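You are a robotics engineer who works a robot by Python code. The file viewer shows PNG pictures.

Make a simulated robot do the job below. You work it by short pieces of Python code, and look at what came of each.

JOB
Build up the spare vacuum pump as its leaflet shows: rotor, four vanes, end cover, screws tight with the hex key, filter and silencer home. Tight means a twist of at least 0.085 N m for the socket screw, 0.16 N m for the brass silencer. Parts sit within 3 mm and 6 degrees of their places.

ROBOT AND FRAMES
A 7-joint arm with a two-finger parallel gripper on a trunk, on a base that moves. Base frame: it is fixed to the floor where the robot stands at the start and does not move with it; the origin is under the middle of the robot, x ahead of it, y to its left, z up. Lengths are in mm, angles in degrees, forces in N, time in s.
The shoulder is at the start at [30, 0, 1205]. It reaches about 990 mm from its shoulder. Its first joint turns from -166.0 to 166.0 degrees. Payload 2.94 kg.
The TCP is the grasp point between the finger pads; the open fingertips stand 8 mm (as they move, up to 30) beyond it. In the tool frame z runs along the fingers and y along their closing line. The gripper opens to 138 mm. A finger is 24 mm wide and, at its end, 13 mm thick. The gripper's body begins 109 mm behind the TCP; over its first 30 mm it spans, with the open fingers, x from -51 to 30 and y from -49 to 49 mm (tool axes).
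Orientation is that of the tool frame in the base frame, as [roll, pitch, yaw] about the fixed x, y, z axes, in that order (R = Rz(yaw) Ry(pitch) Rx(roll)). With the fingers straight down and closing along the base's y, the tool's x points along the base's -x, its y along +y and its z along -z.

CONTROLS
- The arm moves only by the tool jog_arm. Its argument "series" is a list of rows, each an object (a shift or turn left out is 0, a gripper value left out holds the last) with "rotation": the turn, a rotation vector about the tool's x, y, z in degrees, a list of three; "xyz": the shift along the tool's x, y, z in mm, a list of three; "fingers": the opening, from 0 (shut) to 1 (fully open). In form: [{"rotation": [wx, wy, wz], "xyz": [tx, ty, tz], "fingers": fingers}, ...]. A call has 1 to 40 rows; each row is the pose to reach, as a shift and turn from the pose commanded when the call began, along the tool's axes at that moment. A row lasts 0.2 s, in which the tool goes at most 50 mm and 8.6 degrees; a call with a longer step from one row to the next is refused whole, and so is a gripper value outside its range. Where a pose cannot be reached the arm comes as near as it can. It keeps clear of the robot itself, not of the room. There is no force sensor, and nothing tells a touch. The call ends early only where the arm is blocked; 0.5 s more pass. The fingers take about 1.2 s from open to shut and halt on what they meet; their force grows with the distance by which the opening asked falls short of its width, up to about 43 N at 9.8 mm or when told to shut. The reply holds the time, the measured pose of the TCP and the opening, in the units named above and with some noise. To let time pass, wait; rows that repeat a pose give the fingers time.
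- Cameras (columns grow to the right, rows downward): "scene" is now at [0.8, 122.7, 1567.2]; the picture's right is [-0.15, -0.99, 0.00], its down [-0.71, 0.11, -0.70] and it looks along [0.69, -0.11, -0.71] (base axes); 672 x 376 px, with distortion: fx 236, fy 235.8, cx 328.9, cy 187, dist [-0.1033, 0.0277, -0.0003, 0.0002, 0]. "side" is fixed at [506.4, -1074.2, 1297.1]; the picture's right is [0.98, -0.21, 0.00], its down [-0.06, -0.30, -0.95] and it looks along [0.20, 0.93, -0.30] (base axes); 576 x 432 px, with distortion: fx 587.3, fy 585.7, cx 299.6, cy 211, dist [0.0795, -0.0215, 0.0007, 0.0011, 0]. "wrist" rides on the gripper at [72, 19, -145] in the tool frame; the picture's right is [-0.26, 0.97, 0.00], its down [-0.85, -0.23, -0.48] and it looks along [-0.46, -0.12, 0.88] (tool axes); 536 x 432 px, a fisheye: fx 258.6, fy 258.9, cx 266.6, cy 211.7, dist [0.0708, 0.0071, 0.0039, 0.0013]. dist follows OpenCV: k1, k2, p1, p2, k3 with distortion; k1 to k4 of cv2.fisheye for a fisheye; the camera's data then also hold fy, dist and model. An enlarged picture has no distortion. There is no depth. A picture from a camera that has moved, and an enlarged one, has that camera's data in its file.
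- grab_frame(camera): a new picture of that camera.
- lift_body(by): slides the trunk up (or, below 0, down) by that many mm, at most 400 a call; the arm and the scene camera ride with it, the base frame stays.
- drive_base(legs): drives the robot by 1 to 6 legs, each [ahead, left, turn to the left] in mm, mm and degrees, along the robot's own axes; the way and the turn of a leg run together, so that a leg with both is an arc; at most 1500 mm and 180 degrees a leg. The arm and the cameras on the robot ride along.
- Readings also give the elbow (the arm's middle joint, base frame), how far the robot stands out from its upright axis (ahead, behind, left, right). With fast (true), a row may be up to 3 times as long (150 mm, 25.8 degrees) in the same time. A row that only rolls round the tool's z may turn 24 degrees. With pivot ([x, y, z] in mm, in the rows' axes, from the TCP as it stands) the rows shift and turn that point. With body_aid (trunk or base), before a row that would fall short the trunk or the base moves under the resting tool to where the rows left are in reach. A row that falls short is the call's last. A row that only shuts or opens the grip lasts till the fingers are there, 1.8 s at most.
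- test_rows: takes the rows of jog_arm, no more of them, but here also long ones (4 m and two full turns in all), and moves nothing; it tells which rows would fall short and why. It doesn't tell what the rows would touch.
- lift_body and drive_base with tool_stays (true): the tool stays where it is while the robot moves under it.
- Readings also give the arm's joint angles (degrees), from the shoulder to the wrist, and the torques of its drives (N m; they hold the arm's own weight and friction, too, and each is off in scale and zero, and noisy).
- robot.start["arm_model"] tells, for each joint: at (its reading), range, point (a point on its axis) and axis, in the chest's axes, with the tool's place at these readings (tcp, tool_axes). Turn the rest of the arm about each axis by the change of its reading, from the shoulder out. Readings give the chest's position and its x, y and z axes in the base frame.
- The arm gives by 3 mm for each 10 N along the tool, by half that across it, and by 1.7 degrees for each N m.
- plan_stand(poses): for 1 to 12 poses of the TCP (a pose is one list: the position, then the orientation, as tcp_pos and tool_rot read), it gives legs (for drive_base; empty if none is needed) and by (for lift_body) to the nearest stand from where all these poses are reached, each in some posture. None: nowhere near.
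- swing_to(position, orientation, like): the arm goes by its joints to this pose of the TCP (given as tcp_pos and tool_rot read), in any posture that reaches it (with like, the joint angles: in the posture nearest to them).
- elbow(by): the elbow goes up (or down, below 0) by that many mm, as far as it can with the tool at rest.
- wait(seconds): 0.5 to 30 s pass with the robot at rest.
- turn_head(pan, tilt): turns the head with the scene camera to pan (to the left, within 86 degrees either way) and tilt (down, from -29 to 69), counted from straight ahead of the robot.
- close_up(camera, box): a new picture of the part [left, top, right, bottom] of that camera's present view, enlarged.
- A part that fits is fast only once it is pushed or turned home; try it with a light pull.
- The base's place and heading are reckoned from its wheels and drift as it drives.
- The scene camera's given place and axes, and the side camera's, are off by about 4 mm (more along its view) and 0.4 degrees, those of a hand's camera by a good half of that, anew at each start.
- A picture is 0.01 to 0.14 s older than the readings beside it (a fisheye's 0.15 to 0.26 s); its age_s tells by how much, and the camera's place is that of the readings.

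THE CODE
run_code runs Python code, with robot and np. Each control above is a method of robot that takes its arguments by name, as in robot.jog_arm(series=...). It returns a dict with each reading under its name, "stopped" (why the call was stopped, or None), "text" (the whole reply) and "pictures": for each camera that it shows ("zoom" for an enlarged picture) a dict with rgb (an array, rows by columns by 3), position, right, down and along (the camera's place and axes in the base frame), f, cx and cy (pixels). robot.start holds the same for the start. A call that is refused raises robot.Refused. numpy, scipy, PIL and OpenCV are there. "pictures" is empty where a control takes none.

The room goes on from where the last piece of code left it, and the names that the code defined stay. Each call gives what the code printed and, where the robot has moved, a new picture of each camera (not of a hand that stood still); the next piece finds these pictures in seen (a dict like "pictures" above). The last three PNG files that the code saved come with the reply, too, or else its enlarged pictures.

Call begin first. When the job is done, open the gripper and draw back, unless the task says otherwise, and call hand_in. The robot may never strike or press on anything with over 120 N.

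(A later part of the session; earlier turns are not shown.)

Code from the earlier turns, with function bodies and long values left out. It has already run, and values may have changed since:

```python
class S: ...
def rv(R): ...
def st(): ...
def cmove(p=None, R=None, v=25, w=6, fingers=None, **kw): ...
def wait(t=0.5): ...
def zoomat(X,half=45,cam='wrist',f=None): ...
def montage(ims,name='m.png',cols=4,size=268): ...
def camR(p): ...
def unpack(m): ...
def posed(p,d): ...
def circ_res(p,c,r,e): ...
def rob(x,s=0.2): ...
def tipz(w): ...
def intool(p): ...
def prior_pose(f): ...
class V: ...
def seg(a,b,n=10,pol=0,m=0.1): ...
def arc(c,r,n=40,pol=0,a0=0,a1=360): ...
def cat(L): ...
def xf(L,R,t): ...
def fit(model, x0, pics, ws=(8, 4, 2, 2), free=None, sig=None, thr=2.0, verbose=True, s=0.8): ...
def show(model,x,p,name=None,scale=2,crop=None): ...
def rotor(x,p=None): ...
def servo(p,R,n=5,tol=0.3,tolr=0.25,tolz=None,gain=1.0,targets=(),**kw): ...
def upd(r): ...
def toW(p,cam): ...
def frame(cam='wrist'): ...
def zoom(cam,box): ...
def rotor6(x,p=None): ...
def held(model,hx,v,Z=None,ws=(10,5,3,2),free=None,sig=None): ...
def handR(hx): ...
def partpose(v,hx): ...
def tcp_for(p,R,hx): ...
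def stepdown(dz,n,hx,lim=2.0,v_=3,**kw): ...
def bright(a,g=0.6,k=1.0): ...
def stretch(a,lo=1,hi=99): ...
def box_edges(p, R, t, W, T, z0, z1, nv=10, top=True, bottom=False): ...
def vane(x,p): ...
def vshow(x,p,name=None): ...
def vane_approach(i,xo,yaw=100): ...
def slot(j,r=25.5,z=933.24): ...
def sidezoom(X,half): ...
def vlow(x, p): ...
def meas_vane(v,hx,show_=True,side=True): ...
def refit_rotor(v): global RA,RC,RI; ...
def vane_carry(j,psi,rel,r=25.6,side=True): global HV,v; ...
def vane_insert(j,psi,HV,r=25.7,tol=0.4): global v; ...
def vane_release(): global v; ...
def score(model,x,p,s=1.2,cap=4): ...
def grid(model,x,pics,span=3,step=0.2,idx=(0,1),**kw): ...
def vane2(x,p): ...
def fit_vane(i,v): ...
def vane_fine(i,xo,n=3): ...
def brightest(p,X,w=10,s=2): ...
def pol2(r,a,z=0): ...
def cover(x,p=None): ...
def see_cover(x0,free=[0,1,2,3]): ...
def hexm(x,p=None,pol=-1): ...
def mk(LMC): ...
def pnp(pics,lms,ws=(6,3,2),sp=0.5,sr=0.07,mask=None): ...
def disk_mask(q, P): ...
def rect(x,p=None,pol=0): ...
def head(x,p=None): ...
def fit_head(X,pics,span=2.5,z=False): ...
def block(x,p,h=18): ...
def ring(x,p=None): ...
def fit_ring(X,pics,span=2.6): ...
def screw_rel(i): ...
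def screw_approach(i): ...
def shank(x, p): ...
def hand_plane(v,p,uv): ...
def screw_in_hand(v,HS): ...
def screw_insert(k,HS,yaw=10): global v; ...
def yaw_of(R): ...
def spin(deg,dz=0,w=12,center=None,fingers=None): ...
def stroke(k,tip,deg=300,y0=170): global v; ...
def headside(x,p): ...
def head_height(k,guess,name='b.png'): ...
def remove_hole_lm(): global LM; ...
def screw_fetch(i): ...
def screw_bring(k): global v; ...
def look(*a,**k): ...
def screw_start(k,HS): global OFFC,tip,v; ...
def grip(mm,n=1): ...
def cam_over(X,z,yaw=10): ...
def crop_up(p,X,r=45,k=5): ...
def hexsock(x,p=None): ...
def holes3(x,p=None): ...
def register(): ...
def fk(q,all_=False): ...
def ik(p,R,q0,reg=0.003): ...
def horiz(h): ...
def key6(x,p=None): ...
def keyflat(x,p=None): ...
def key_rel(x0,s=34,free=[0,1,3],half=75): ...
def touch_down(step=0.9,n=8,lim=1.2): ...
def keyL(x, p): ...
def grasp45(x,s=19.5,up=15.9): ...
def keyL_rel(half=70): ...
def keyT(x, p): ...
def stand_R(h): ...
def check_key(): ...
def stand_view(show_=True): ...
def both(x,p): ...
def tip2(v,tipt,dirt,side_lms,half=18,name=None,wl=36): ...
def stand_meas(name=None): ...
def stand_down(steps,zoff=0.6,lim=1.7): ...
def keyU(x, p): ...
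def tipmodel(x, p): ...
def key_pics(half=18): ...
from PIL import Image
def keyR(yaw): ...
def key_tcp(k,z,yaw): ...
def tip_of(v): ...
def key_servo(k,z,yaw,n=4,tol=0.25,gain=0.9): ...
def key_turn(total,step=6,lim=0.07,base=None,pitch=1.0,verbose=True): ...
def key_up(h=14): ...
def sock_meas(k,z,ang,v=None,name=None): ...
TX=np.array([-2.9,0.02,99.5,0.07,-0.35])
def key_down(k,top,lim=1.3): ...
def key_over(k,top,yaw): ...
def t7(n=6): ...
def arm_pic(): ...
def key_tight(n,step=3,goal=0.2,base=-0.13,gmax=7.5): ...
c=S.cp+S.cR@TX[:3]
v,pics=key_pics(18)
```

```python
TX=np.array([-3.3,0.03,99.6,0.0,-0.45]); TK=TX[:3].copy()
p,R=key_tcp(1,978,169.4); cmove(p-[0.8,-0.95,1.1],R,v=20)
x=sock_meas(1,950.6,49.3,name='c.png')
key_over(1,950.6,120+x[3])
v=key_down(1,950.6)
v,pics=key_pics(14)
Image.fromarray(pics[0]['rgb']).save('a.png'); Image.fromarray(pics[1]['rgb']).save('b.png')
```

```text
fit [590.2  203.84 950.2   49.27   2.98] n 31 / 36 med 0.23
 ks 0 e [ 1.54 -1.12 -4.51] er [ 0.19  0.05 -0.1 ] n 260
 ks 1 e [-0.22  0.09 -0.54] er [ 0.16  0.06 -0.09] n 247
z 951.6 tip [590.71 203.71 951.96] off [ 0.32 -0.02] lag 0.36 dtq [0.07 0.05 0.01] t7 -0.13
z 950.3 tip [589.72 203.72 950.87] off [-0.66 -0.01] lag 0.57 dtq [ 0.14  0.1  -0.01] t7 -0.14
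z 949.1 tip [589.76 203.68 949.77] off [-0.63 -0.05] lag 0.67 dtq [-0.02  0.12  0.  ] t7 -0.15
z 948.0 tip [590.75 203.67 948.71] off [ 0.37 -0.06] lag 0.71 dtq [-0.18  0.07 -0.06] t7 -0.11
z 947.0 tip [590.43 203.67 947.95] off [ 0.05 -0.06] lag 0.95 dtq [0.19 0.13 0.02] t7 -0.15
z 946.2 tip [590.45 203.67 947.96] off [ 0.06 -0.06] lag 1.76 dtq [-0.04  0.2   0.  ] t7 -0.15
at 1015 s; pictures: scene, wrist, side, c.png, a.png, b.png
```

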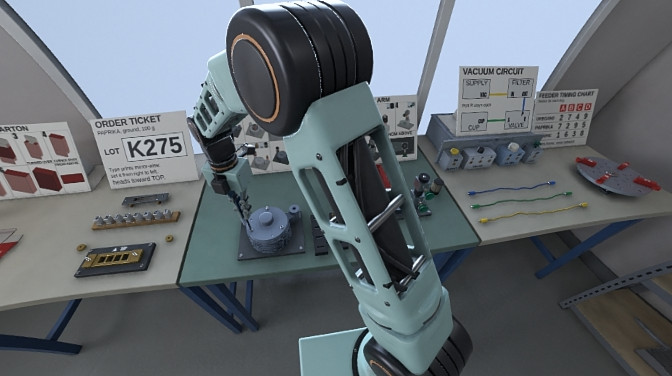

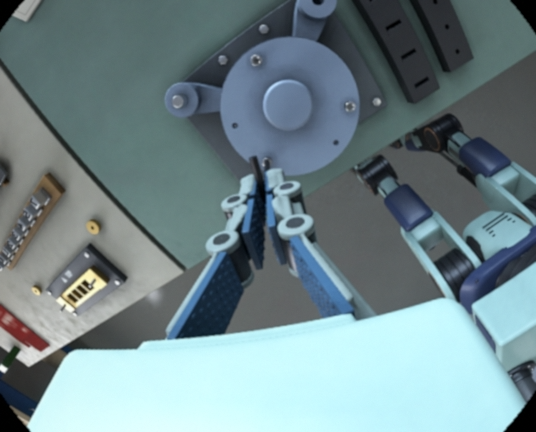

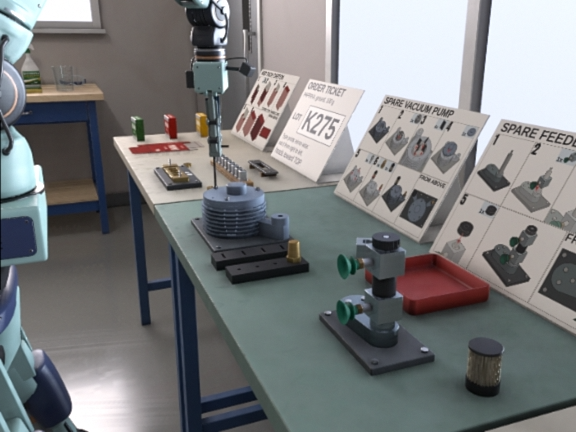

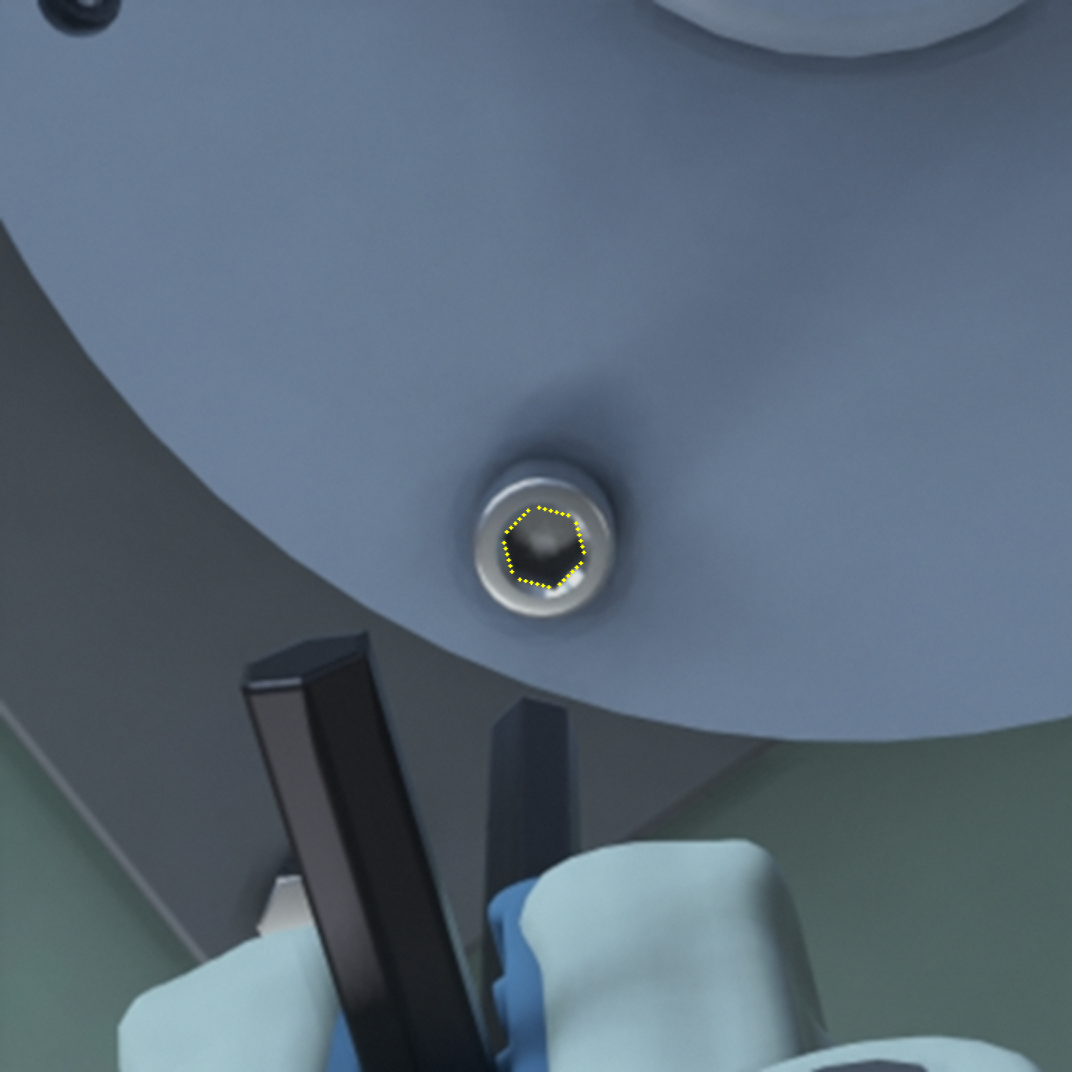

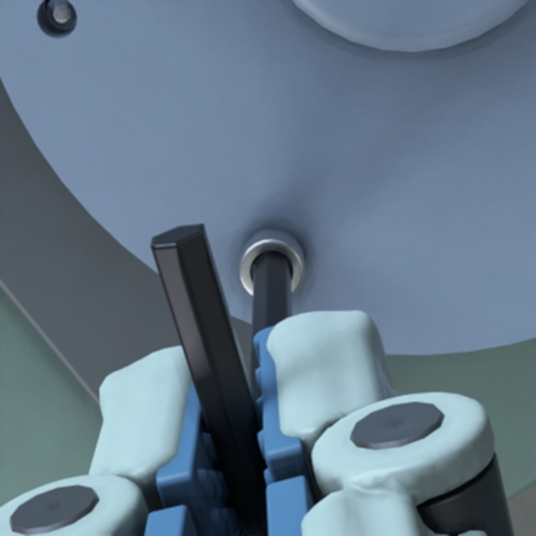

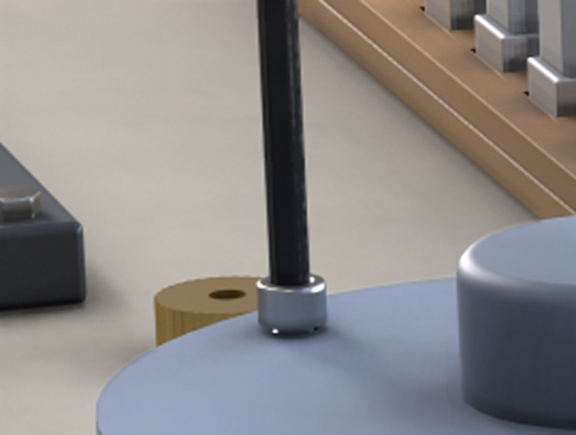

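```python
def key_bottom(top):
    wait(0.5); t0=S.tq.copy()
    for i in range(3):
        v=look(quiet=True); t=tip_of(v); print('tip',t,'dtq',(S.tq-t0)[[1,3]])
        if t[2]<top-3.25 or (S.tq-t0)[1]>1.2: break
        cmove(S.cp+[0,0,-0.6],v=1)
    return t
t=key_bottom(950.6)
if t[2]<947.6:
    d,L=key_turn(300,step=12,base=-0.125,lim=0.09)
    v=look(quiet=True); print('tip',tip_of(v),'yaw',yaw_of(v.R),S.q)
```

```text
tip [590.45 203.67 947.95] dtq [ 0.   -0.04]
tip [590.53 203.98 946.83] dtq [-0.39 -0.75]
turned 300
t7 -0.10 -0.08 -0.11 -0.11 -0.12 -0.16 -0.15 -0.10 -0.14 -0.14 -0.10 -0.15 -0.14 -0.13 -0.16 -0.13 -0.12 -0.12 -0.14 -0.17 -0.12 -0.11 -0.11 -0.10 -0.14
t2 -25.6 -26.0 -23.3 -22.8 -22.9 -22.4 -23.0 -22.1 -24.1 -23.7 -22.4 -22.6 -22.7 -22.7 -21.9 -22.9 -22.3 -21.0 -22.1 -20.7 -23.5 -22.2 -19.7 -19.0 -19.3
g 4.8 q [-79.   47.  -63.8  97.2  46.3  65.7 142.6]
tip [590.65 203.9  946.78] yaw -130.49805187226147 [-79.   47.  -63.8  97.3  46.3  65.6 142.5]
at 1036 s; pictures: scene, wrist, side, 2841_zoom.png, 2842_zoom.png, 2843_zoom.png
```

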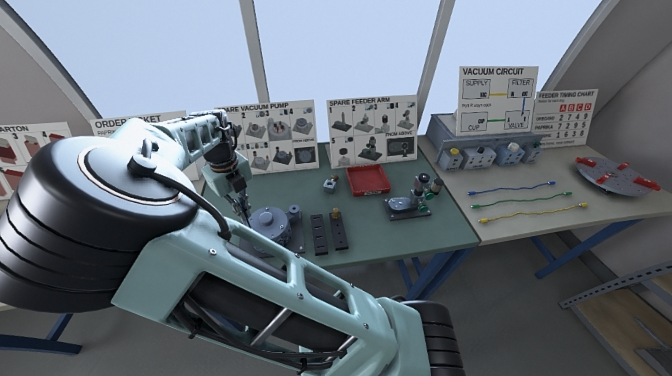

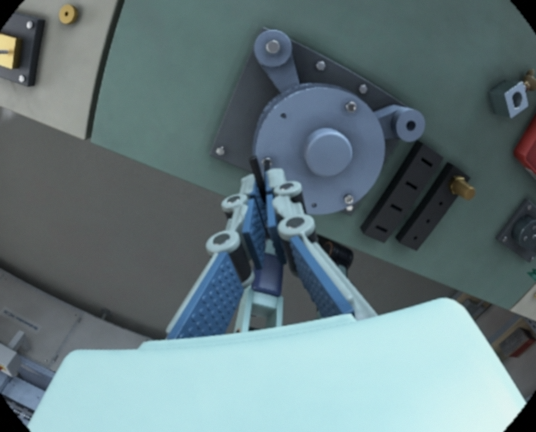

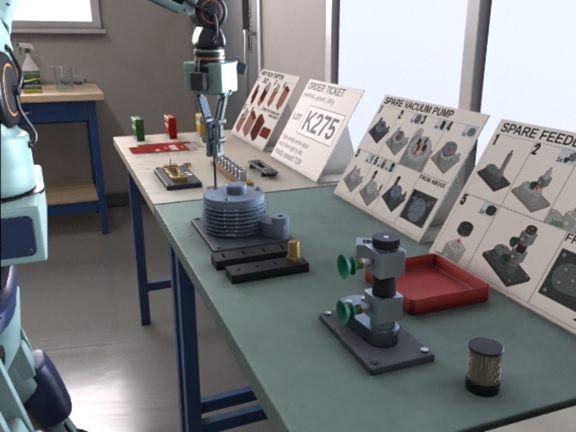

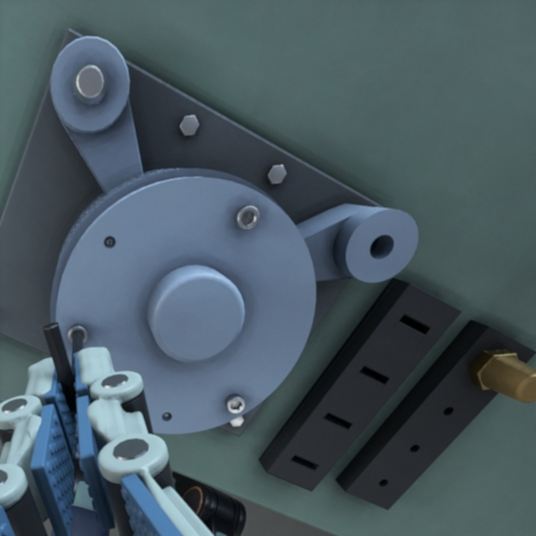

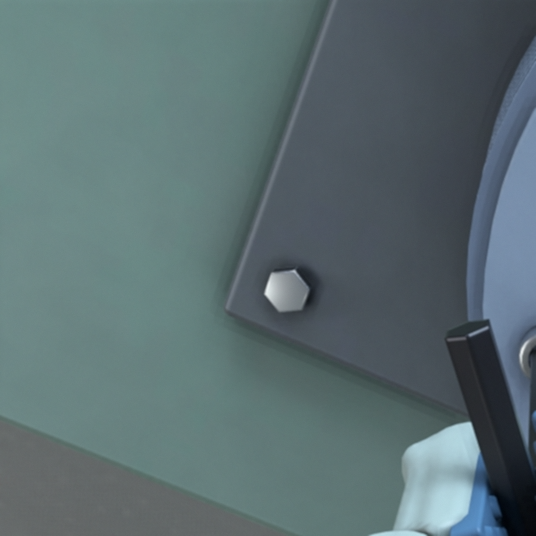

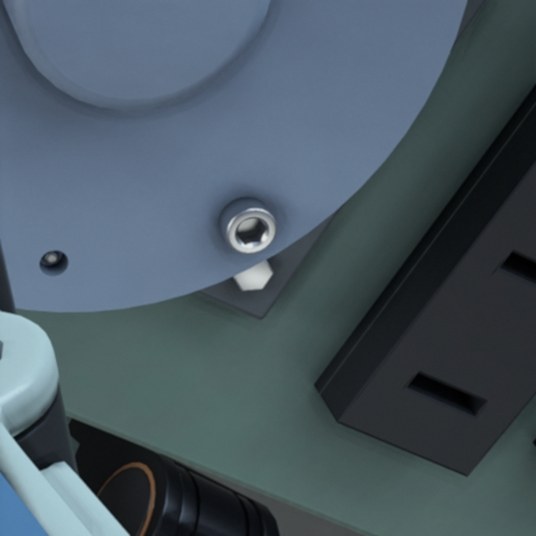

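```python
key_up(28)
c=S.cp+S.cR@TX[:3]
spin((173.5-yaw_of(S.cR))%360,w=8,center=c); st()
x=sock_meas(1,949.75,53.5,name='c.png'); print('head',head_height(1,949.8))
v,pics=key_pics(18); xk=fit(tipmodel,TX,pics,ws=(6,4,3)); TX=(TX+xk)/2 if np.abs(xk-TX)[:3].max()<1 else xk; TK=TX[:3].copy()
key_over(1,949.75,120+x[3])
v=key_down(1,949.75)
t=key_bottom(949.75)
v,pics=key_pics(14)
Image.fromarray(pics[0]['rgb']).save('a.png'); Image.fromarray(pics[1]['rgb']).save('b.png')
```

```text
p [ 593.31  202.97 1074.5 ] tilt/yaw [ -0.77  -0.11 173.67] g 4.8 q [ -36.1   27.4   -0.1   95.6   -0.4   56.7 -127.3] | p-cmd [ 0.19 -0.61  3.41] rot-cmd [ 0.09 -0.06  0.17] stopped None
fit [590.22 203.89 949.35  53.77   2.98] n 31 / 36 med 0.27
fit [590.39 203.73 949.     6.  ] n 45 / 48 med 0.70
head 949.0001741190359
fit [-3.27  0.09 99.33  0.11 -0.43] n 86 / 116 med 0.51
 ks 0 e [ 1.68 -1.47 -7.35] er [0.07 0.22 0.11] n 260
 ks 1 e [-1.16 -1.11 -1.67] er [0.03 0.21 0.13] n 259
 ks 2 e [-0.14  1.01 -0.59] er [0.03 0.24 0.14] n 243
 ks 3 e [-0.15 -0.12  0.53] er [0.04 0.21 0.13] n 248
z 950.8 tip [590.12 203.65 950.47] off [-0.27 -0.08] lag -0.28 dtq [-0.06  0.12  0.04] t7 -0.14
z 949.5 tip [590.05 203.64 949.38] off [-0.33 -0.09] lag -0.07 dtq [-0.1  -0.01  0.01] t7 -0.14
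z 948.2 tip [590.24 203.26 948.63] off [-0.15 -0.47] lag 0.38 dtq [2.19 2.61 0.61] t7 -0.15
z 947.1 tip [590.38 203.26 946.5 ] off [-0.   -0.47] lag -0.65 dtq [1.11 1.99 0.9 ] t7 -0.16
z 946.1 tip [590.39 203.25 945.95] off [ 0.   -0.48] lag -0.20 dtq [2.55 2.3  0.73] t7 -0.14
z 945.4 tip [590.39 203.22 945.88] off [ 0.   -0.51] lag 0.53 dtq [3.7  3.39 0.68] t7 -0.14
tip [590.39 203.19 945.87] dtq [0.03 0.09]
at 1061 s; pictures: scene, wrist, side, c.png, a.png, b.png
```

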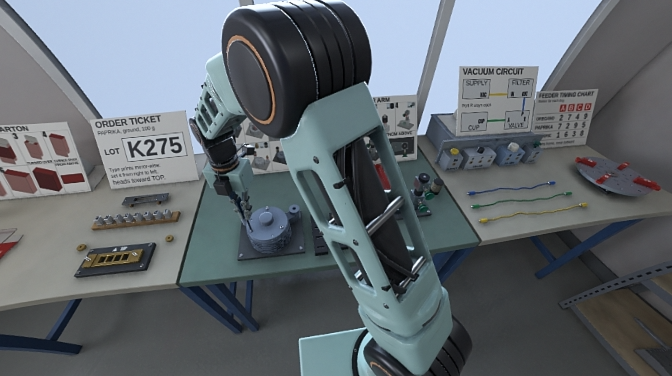

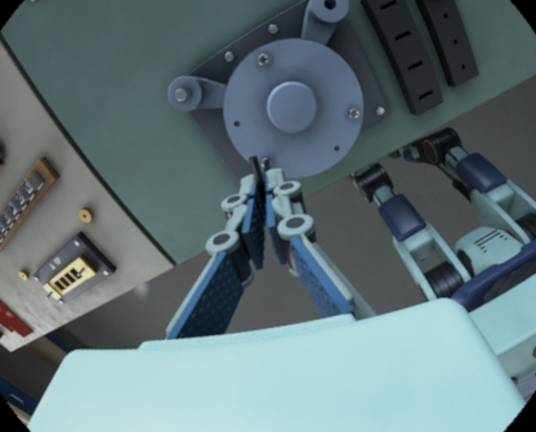

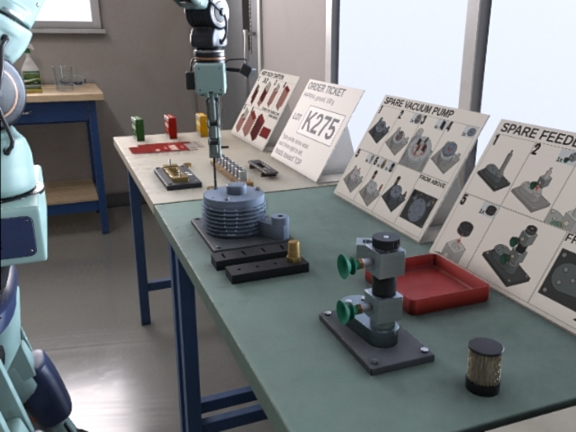

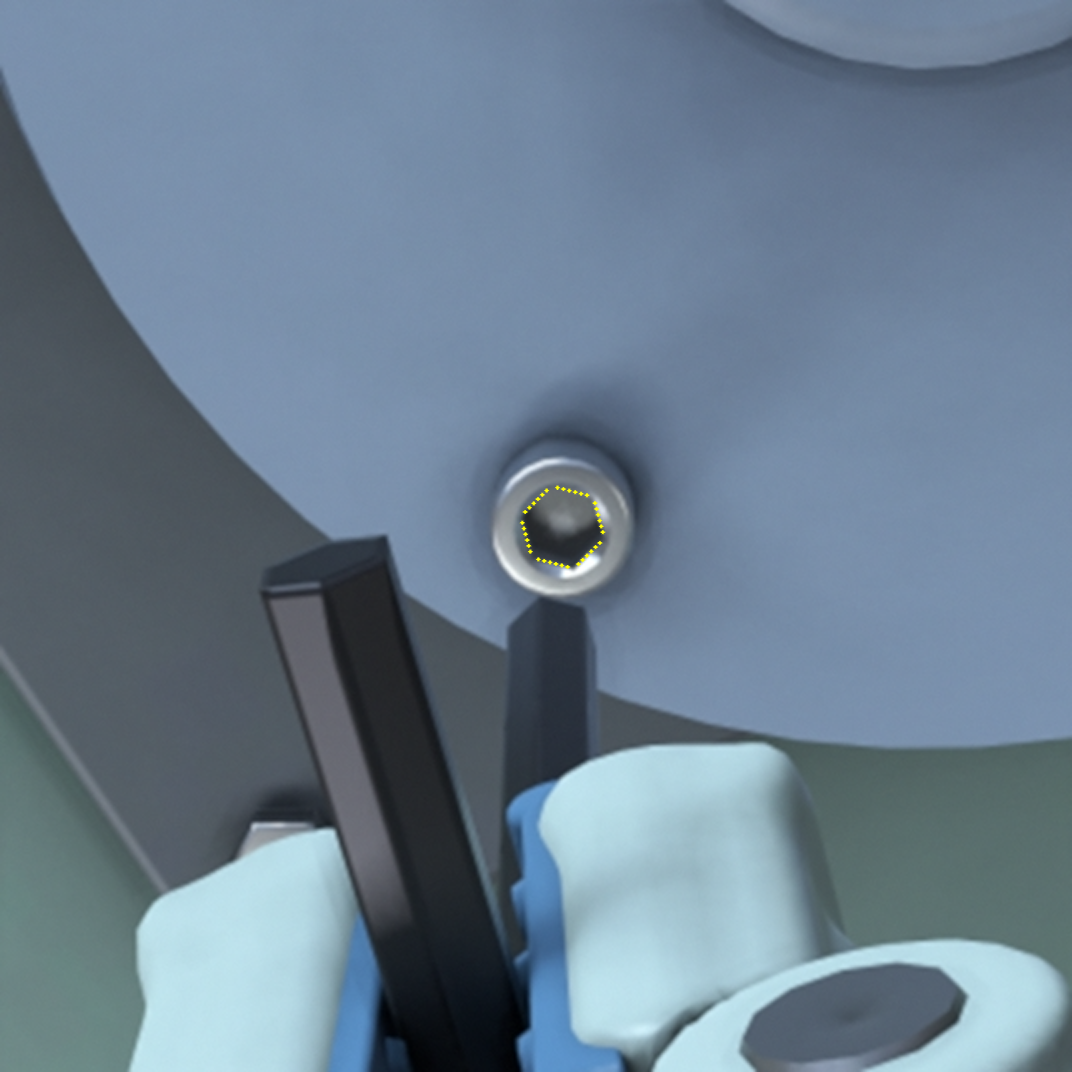

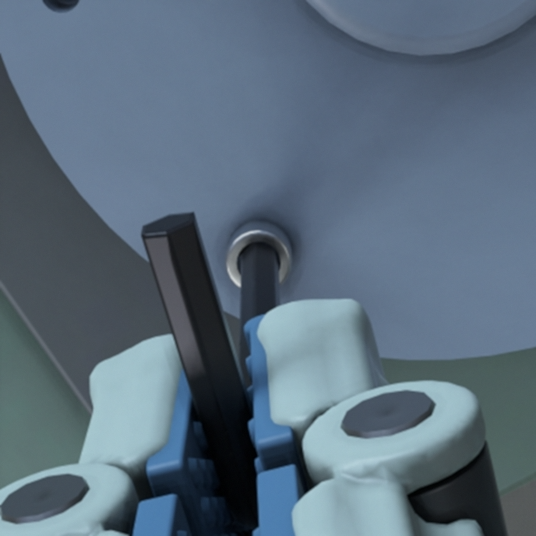

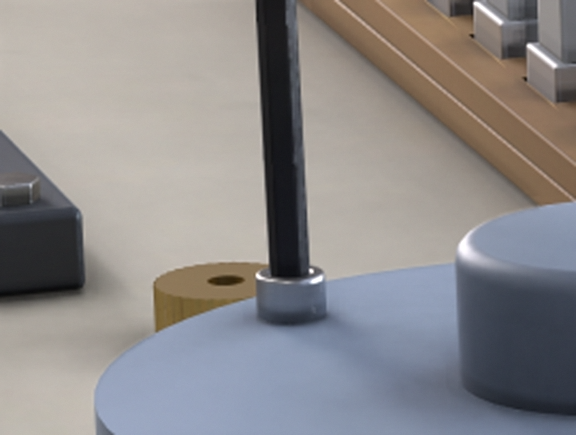

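```python
cmove(S.cp+[0,0,1.0],v=1)
d,L=key_turn(200,step=8,base=-0.125,lim=0.07)
key_tight(16,step=4,goal=0.195)
v=look(quiet=True); print('tip',tip_of(v),'yaw',yaw_of(v.R))
```

```text
torque up [np.float64(-0.01), -0.03, -0.04] base -0.125
turned 184
t7 -0.16 -0.12 -0.10 -0.15 -0.11 -0.11 -0.18 -0.12 -0.10 -0.12 -0.12 -0.11 -0.16 -0.18 -0.17 -0.16 -0.11 -0.11 -0.07 -0.11 -0.03 -0.06 -0.01
t2 -19.9 -21.0 -18.7 -19.3 -19.8 -20.8 -20.8 -19.4 -19.5 -20.2 -20.0 -18.9 -19.5 -20.1 -20.9 -21.3 -19.8 -19.2 -19.9 -21.2 -18.5 -19.7 -18.8
g 4.8 q [-66.1  35.2 -40.8  98.3  27.4  56.7  35.1]
yaw -14.2 first 0.10 [0.09 0.12] g 4.8 4.8 t2 -19.1
yaw -18.2 first 0.16 [0.11 0.06] g 5.1 5.1 t2 -20.19
yaw -22.2 first 0.14 [0.13 0.07] g 5.1 5.1 t2 -19.92
yaw -26.2 first 0.17 [0.12 0.12] g 5.1 5.1 t2 -19.02
yaw -30.2 first 0.14 [0.11 0.1 ] g 5.1 5.1 t2 -18.8
yaw -34.2 first 0.19 [0.12 0.06] g 5.1 5.1 t2 -18.95
yaw -38.2 first 0.19 [0.14 0.1 ] g 5.1 5.1 t2 -17.27
yaw -42.2 first 0.20 [0.13 0.09] g 5.1 5.1 t2 -18.49
tip [589.56 204.72 945.6 ] yaw -41.91800189512327
at 1090 s; pictures: scene, wrist, side, a.png
```

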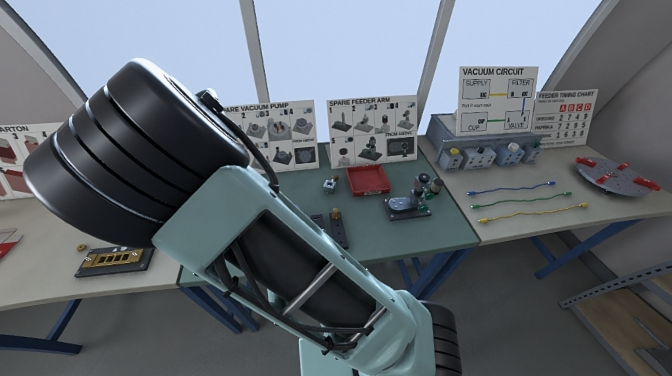

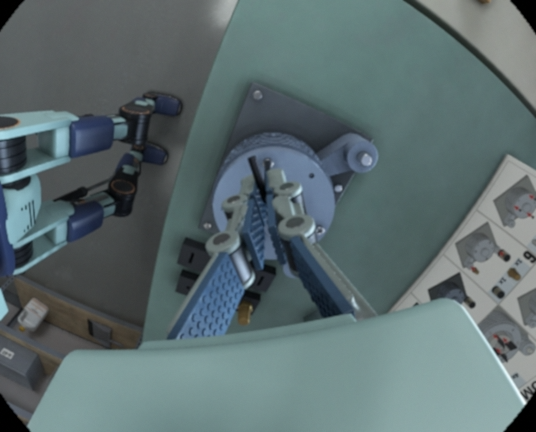

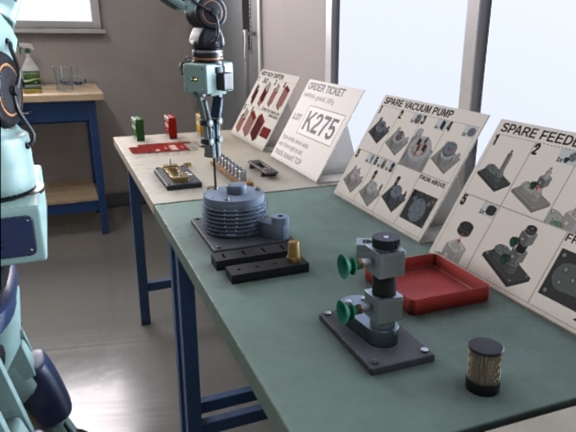

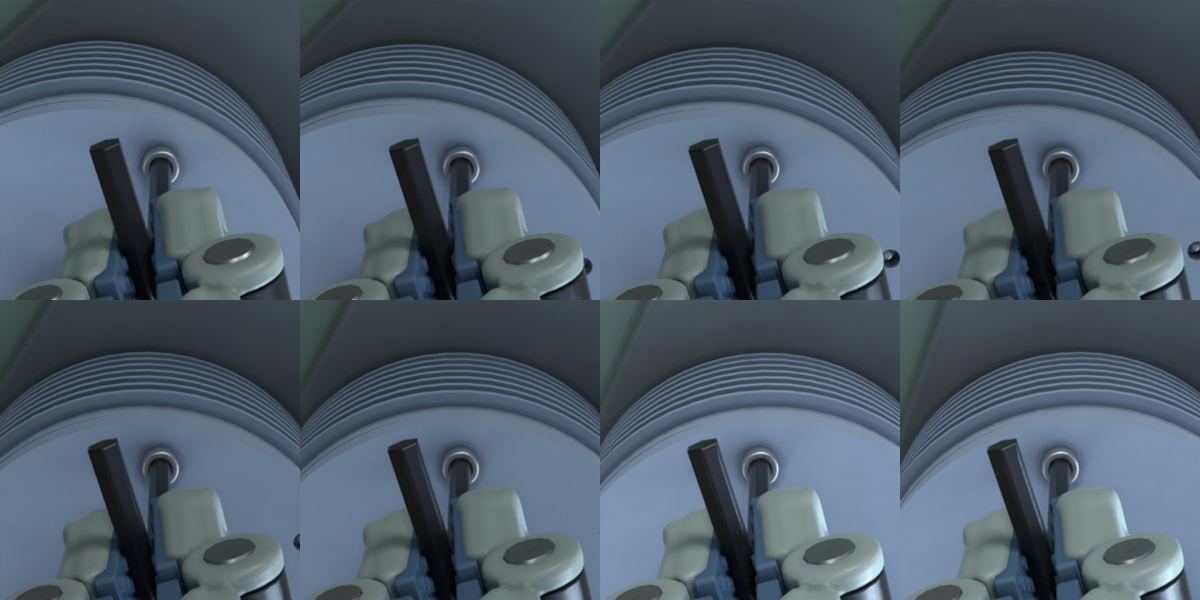

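```python
key_tight(2,step=4,goal=0.25)
c=S.cp+S.cR@TX[:3]; spin(3,center=c); print('t7 after easing',t7(2),S.g)
key_up(34)
c=S.cp+S.cR@TX[:3]
spin((169.4-yaw_of(S.cR))%360,w=8,center=c); st()
x=sock_meas(1,949.2,19,name='a.png')
v,pics=key_pics(18); xk=fit(tipmodel,TX,pics,ws=(6,4,3)); TX=(TX+xk)/2 if np.abs(xk-TX)[:3].max()<0.6 else xk; TK=TX[:3].copy()
print('tip',tip_of(v))
p,R=key_tcp(0,980,169.6); cmove(p-[0.8,-0.95,1.1],R,v=20); st()
x=sock_meas(0,950.6,49.6,name='c.png')
rows=[{'rotation':[0,0,float(a)]} for a in (100,170,240,290,300,310)]
print(robot.test_rows(series=rows)['text'])
```

```text
yaw -46.2 first 0.21 [0.15 0.14] g 5.1 5.1 t2 -17.55
yaw -50.2 first 0.18 [0.18 0.16] g 5.1 5.1 t2 -17.31
t7 after easing [-0.1  -0.08] 4.6
p [ 591.1   201.68 1077.3 ] tilt/yaw [ -1.04   0.1  169.47] g 4.6 q [ -39.    26.9   -3.7   95.8    1.4   57.1 -124.3] | p-cmd [-1.35 -1.46  2.34] rot-cmd [ 0.01 -0.26  0.07] stopped None
fit [590.18 203.89 948.8   18.79   2.98] n 32 / 36 med 0.36
fit [-3.5   0.39 99.17 -0.36 -0.65] n 76 / 112 med 0.23
tip [589.14 202.4  978.66]
p [ 682.53  168.77 1079.9 ] tilt/yaw [ -1.26  -0.78 169.77] g 4.6 q [ -30.3   33.2   -5.    85.1    3.    60.9 -134.9] | p-cmd [ 0.41 -2.55  1.66] rot-cmd [ 0.4  -0.33  0.18] stopped None
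fit [680.4  170.91 950.2   49.26   2.98] n 34 / 36 med 0.36
every row is in reach
at 1105 s; pictures: scene, wrist, side, a.png, c.png
```

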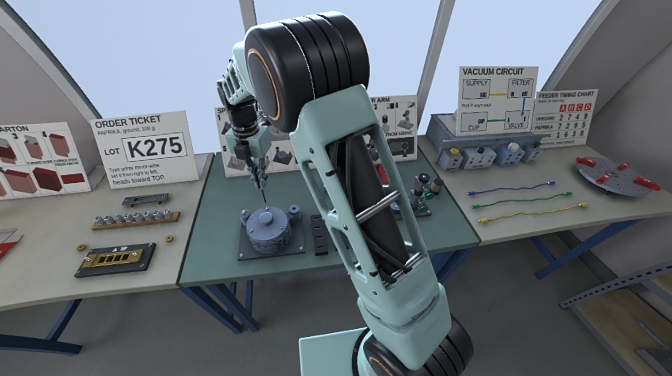

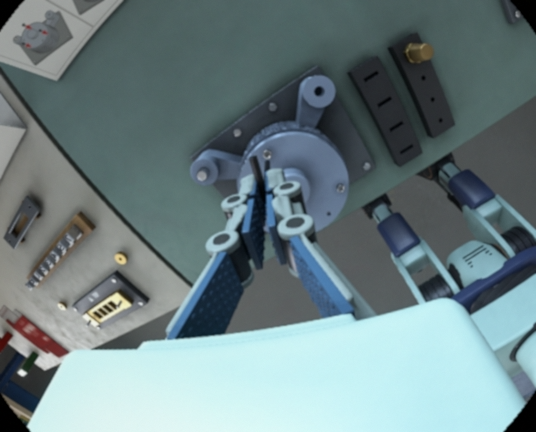

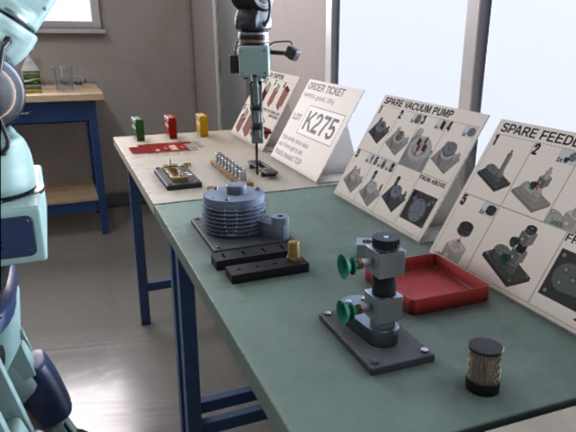

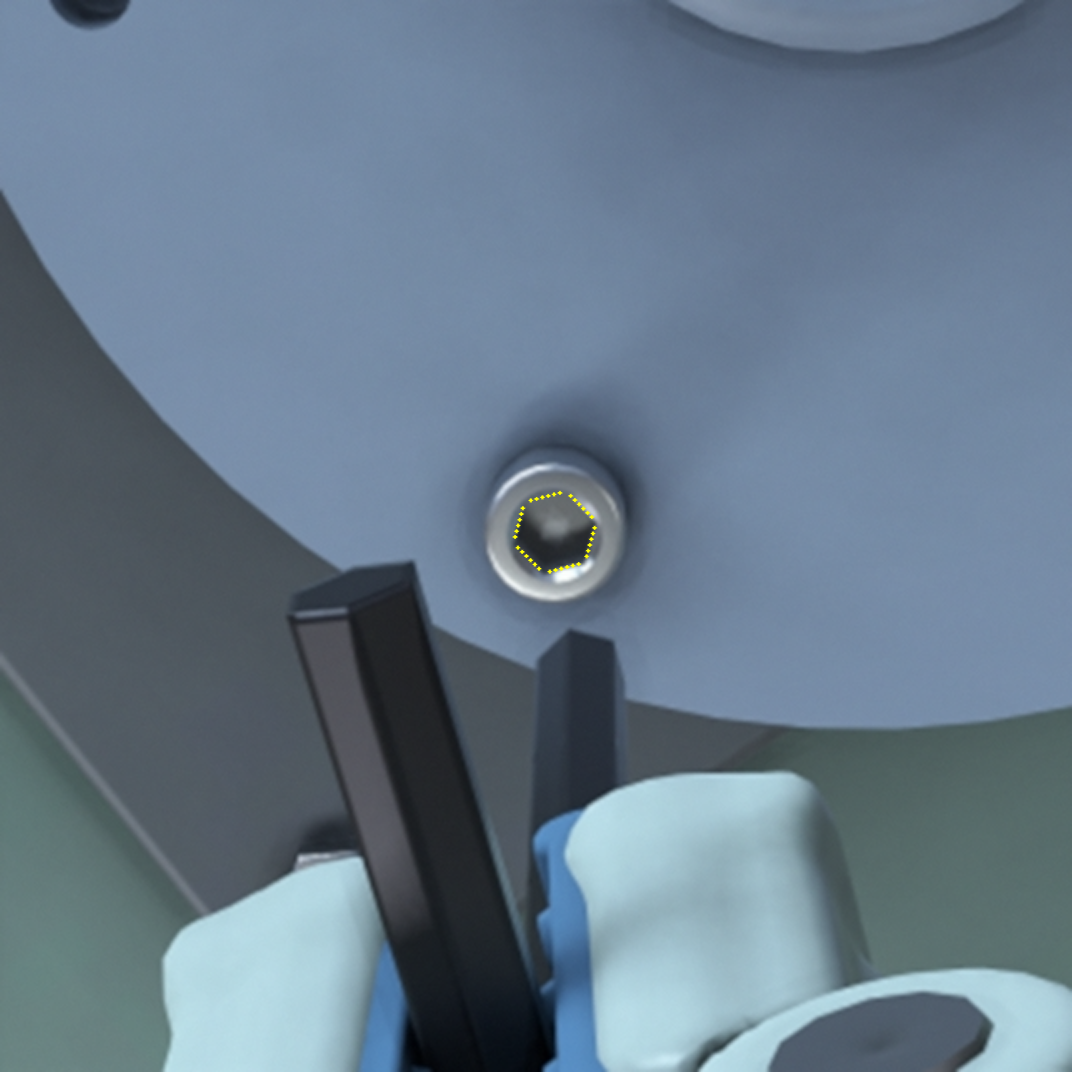

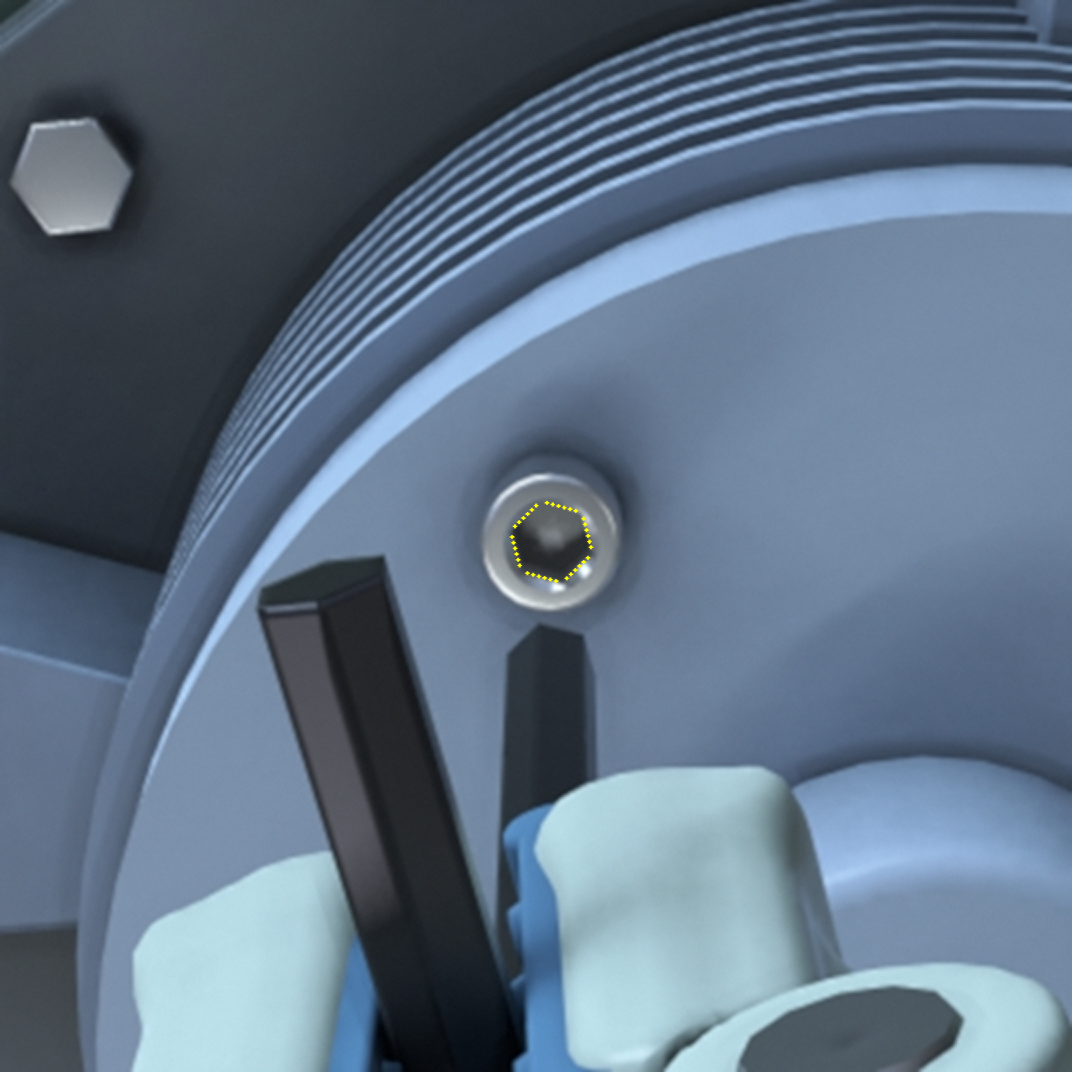

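```python
v,pics=key_pics(18); xk=fit(tipmodel,TX,pics,ws=(6,4,3)); TX=(TX+xk)/2; TK=TX[:3].copy(); print(TX)
key_over(0,950.6,169.3)
v=key_down(0,950.6)
t=key_bottom(950.6)
v,pics=key_pics(14)
Image.fromarray(pics[0]['rgb']).save('a.png'); Image.fromarray(pics[1]['rgb']).save('b.png')
```

```text
fit [-3.68  0.1  99.65 -0.01 -0.7 ] n 92 / 116 med 0.30
[-3.54  0.16 99.48 -0.08 -0.62]
 ks 0 e [-0.58  0.87 -6.01] er [-0.18  0.24 -0.01] n 208
 ks 1 e [ 0.85 -0.1  -1.18] er [ 0.13 -0.04 -0.02] n 197
 ks 2 e [ 0.79 -0.12 -1.13] er [ 0.14 -0.05 -0.02] n 200
 ks 3 e [ 0.32 -0.13 -0.56] er [ 0.14 -0.09 -0.02] n 196
z 951.6 tip [680.3  169.9  951.83] off [-0.21 -0.95] lag 0.23 dtq [-0.15 -0.19  0.  ] t7 -0.14
z 950.3 tip [680.42 170.59 950.41] off [-0.1  -0.26] lag 0.11 dtq [-0.26 -0.06 -0.02] t7 -0.14
z 949.1 tip [680.59 170.68 948.78] off [ 0.07 -0.17] lag -0.32 dtq [-0.4   0.17  0.02] t7 -0.13
z 948.0 tip [680.75 170.71 947.08] off [ 0.23 -0.14] lag -0.92 dtq [0.16 1.05 0.02] t7 -0.15
z 947.0 tip [680.7  170.85 947.14] off [0.19 0.  ] lag 0.14 dtq [ 1.61  0.82 -0.15] t7 -0.14
z 946.2 tip [680.71 170.86 947.1 ] off [0.19 0.01] lag 0.90 dtq [ 3.11  1.78 -0.13] t7 -0.15
tip [680.71 170.89 947.1 ] dtq [ 0.01 -0.04]
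at 1119 s; pictures: scene, wrist, side, a.png, b.png
```

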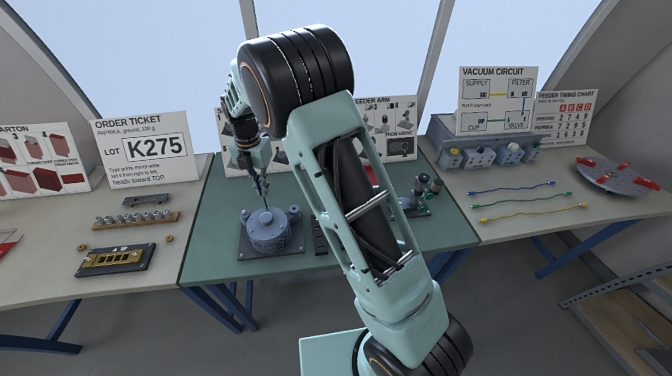

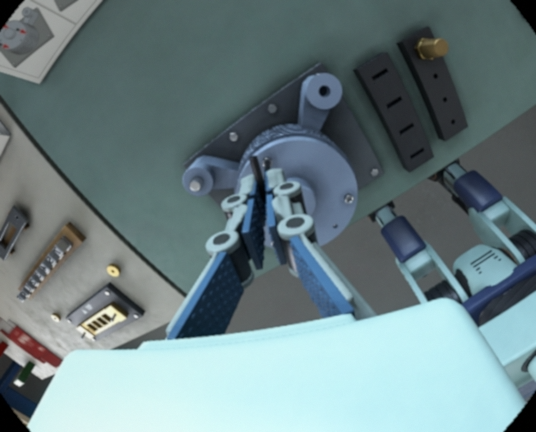

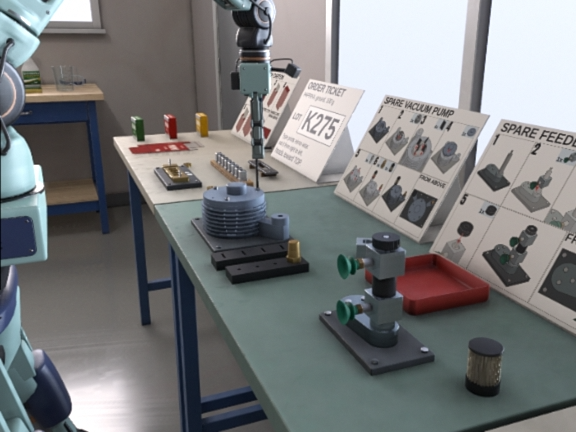

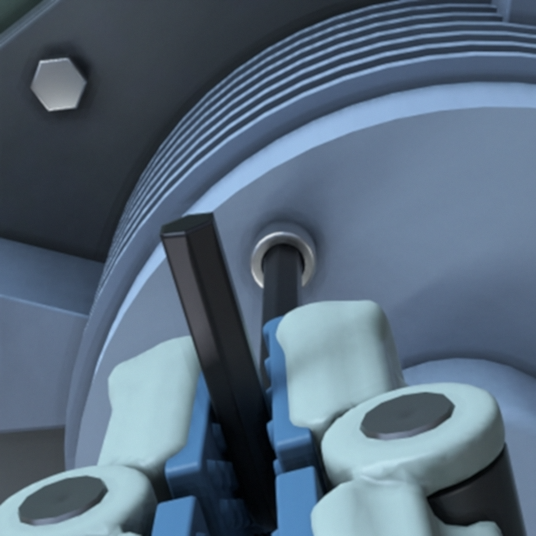

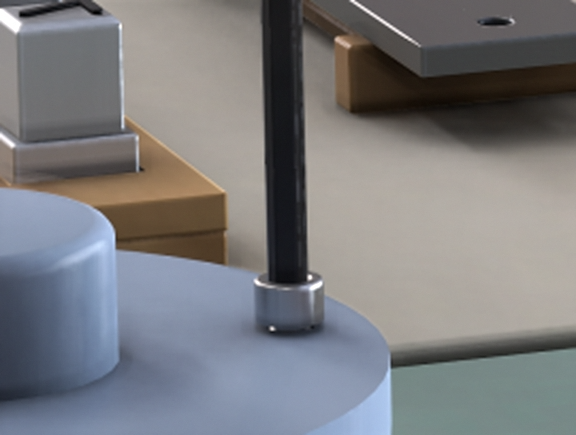

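```python
cmove(S.cp+[0,0,0.8],v=1)
d,L=key_turn(300,step=12,base=-0.125,lim=0.09)
v=look(quiet=True); print('tip',tip_of(v),'yaw',yaw_of(v.R),S.q)
if d>=299:
    key_up(30)
    c=S.cp+S.cR@TX[:3]
    spin((173.5-yaw_of(S.cR))%360,w=8,center=c); st()
    x=sock_meas(0,949.75,53.5,name='c.png')
    v,pics=key_pics(18); xk=fit(tipmodel,TX,pics,ws=(6,4,3)); TX=(TX+xk)/2 if np.abs(xk-TX)[:3].max()<0.6 else xk; TK=TX[:3].copy()
    key_over(0,949.75,120+x[3])
    v=key_down(0,949.75)
    t=key_bottom(949.75)
    v,pics=key_pics(14)
    Image.fromarray(pics[0]['rgb']).save('a.png'); Image.fromarray(pics[1]['rgb']).save('b.png')
```

```text
turned 300
t7 -0.09 -0.10 -0.10 -0.12 -0.09 -0.13 -0.12 -0.16 -0.15 -0.11 -0.12 -0.15 -0.12 -0.13 -0.14 -0.18 -0.16 -0.10 -0.11 -0.11 -0.12 -0.14 -0.11 -0.15 -0.12
t2 -24.1 -25.4 -25.5 -25.3 -25.1 -25.3 -24.3 -26.1 -25.0 -26.1 -26.2 -24.9 -24.6 -24.6 -25.6 -24.5 -25.9 -24.6 -24.5 -24.7 -25.9 -24.4 -26.3 -27.2 -23.9
g 4.6 q [-66.6  55.7 -67.2  86.   52.6  73.4 134. ]
tip [680.96 171.18 947.35] yaw -130.52521496418265 [-66.4  55.5 -67.1  86.2  52.7  73.3 133.8]
p [ 683.34  172.56 1075.6 ] tilt/yaw [ -0.89   0.35 173.77] g 4.6 q [ -31.4   34.3   -6.3   84.     3.6   61.6 -139.2] | p-cmd [-0.19 -0.11  4.21] rot-cmd [-0.12 -0.13  0.27] stopped None
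fit [680.43 170.95 949.35  53.29   2.98] n 34 / 36 med 0.31
fit [-3.74  0.06 99.72 -0.03 -0.68] n 92 / 116 med 0.22
 ks 0 e [ 1.22 -0.66 -8.32] er [ 0.2  -0.14 -0.35] n 217
 ks 1 e [ 0.23  0.44 -1.41] er [-0.26  0.48  0.14] n 208
 ks 2 e [ 0.1   0.3  -0.35] er [ 0.25 -0.06  0.15] n 207
z 950.8 tip [680.55 171.94 950.49] off [0.03 1.09] lag -0.26 dtq [-0.29 -0.02  0.07] t7 -0.12
z 949.5 tip [681.15 170.78 948.91] off [ 0.63 -0.07] lag -0.54 dtq [ 0.6  -0.02 -0.24] t7 -0.14
z 948.2 tip [680.94 170.88 947.7 ] off [0.43 0.03] lag -0.55 dtq [-0.32 -0.48 -0.13] t7 -0.14
z 947.1 tip [680.84 170.99 946.25] off [0.33 0.13] lag -0.90 dtq [ 0.42  0.15 -0.41] t7 -0.12
z 946.1 tip [680.89 170.98 946.25] off [0.38 0.13] lag 0.10 dtq [ 1.43  1.12 -0.24] t7 -0.13
z 945.4 tip [680.89 170.98 946.2 ] off [0.37 0.13] lag 0.85 dtq [ 3.11  1.76 -0.17] t7 -0.14
tip [680.89 170.98 946.19] dtq [-0.14 -0.03]
at 1162 s; pictures: scene, wrist, side, c.png, a.png, b.png
```

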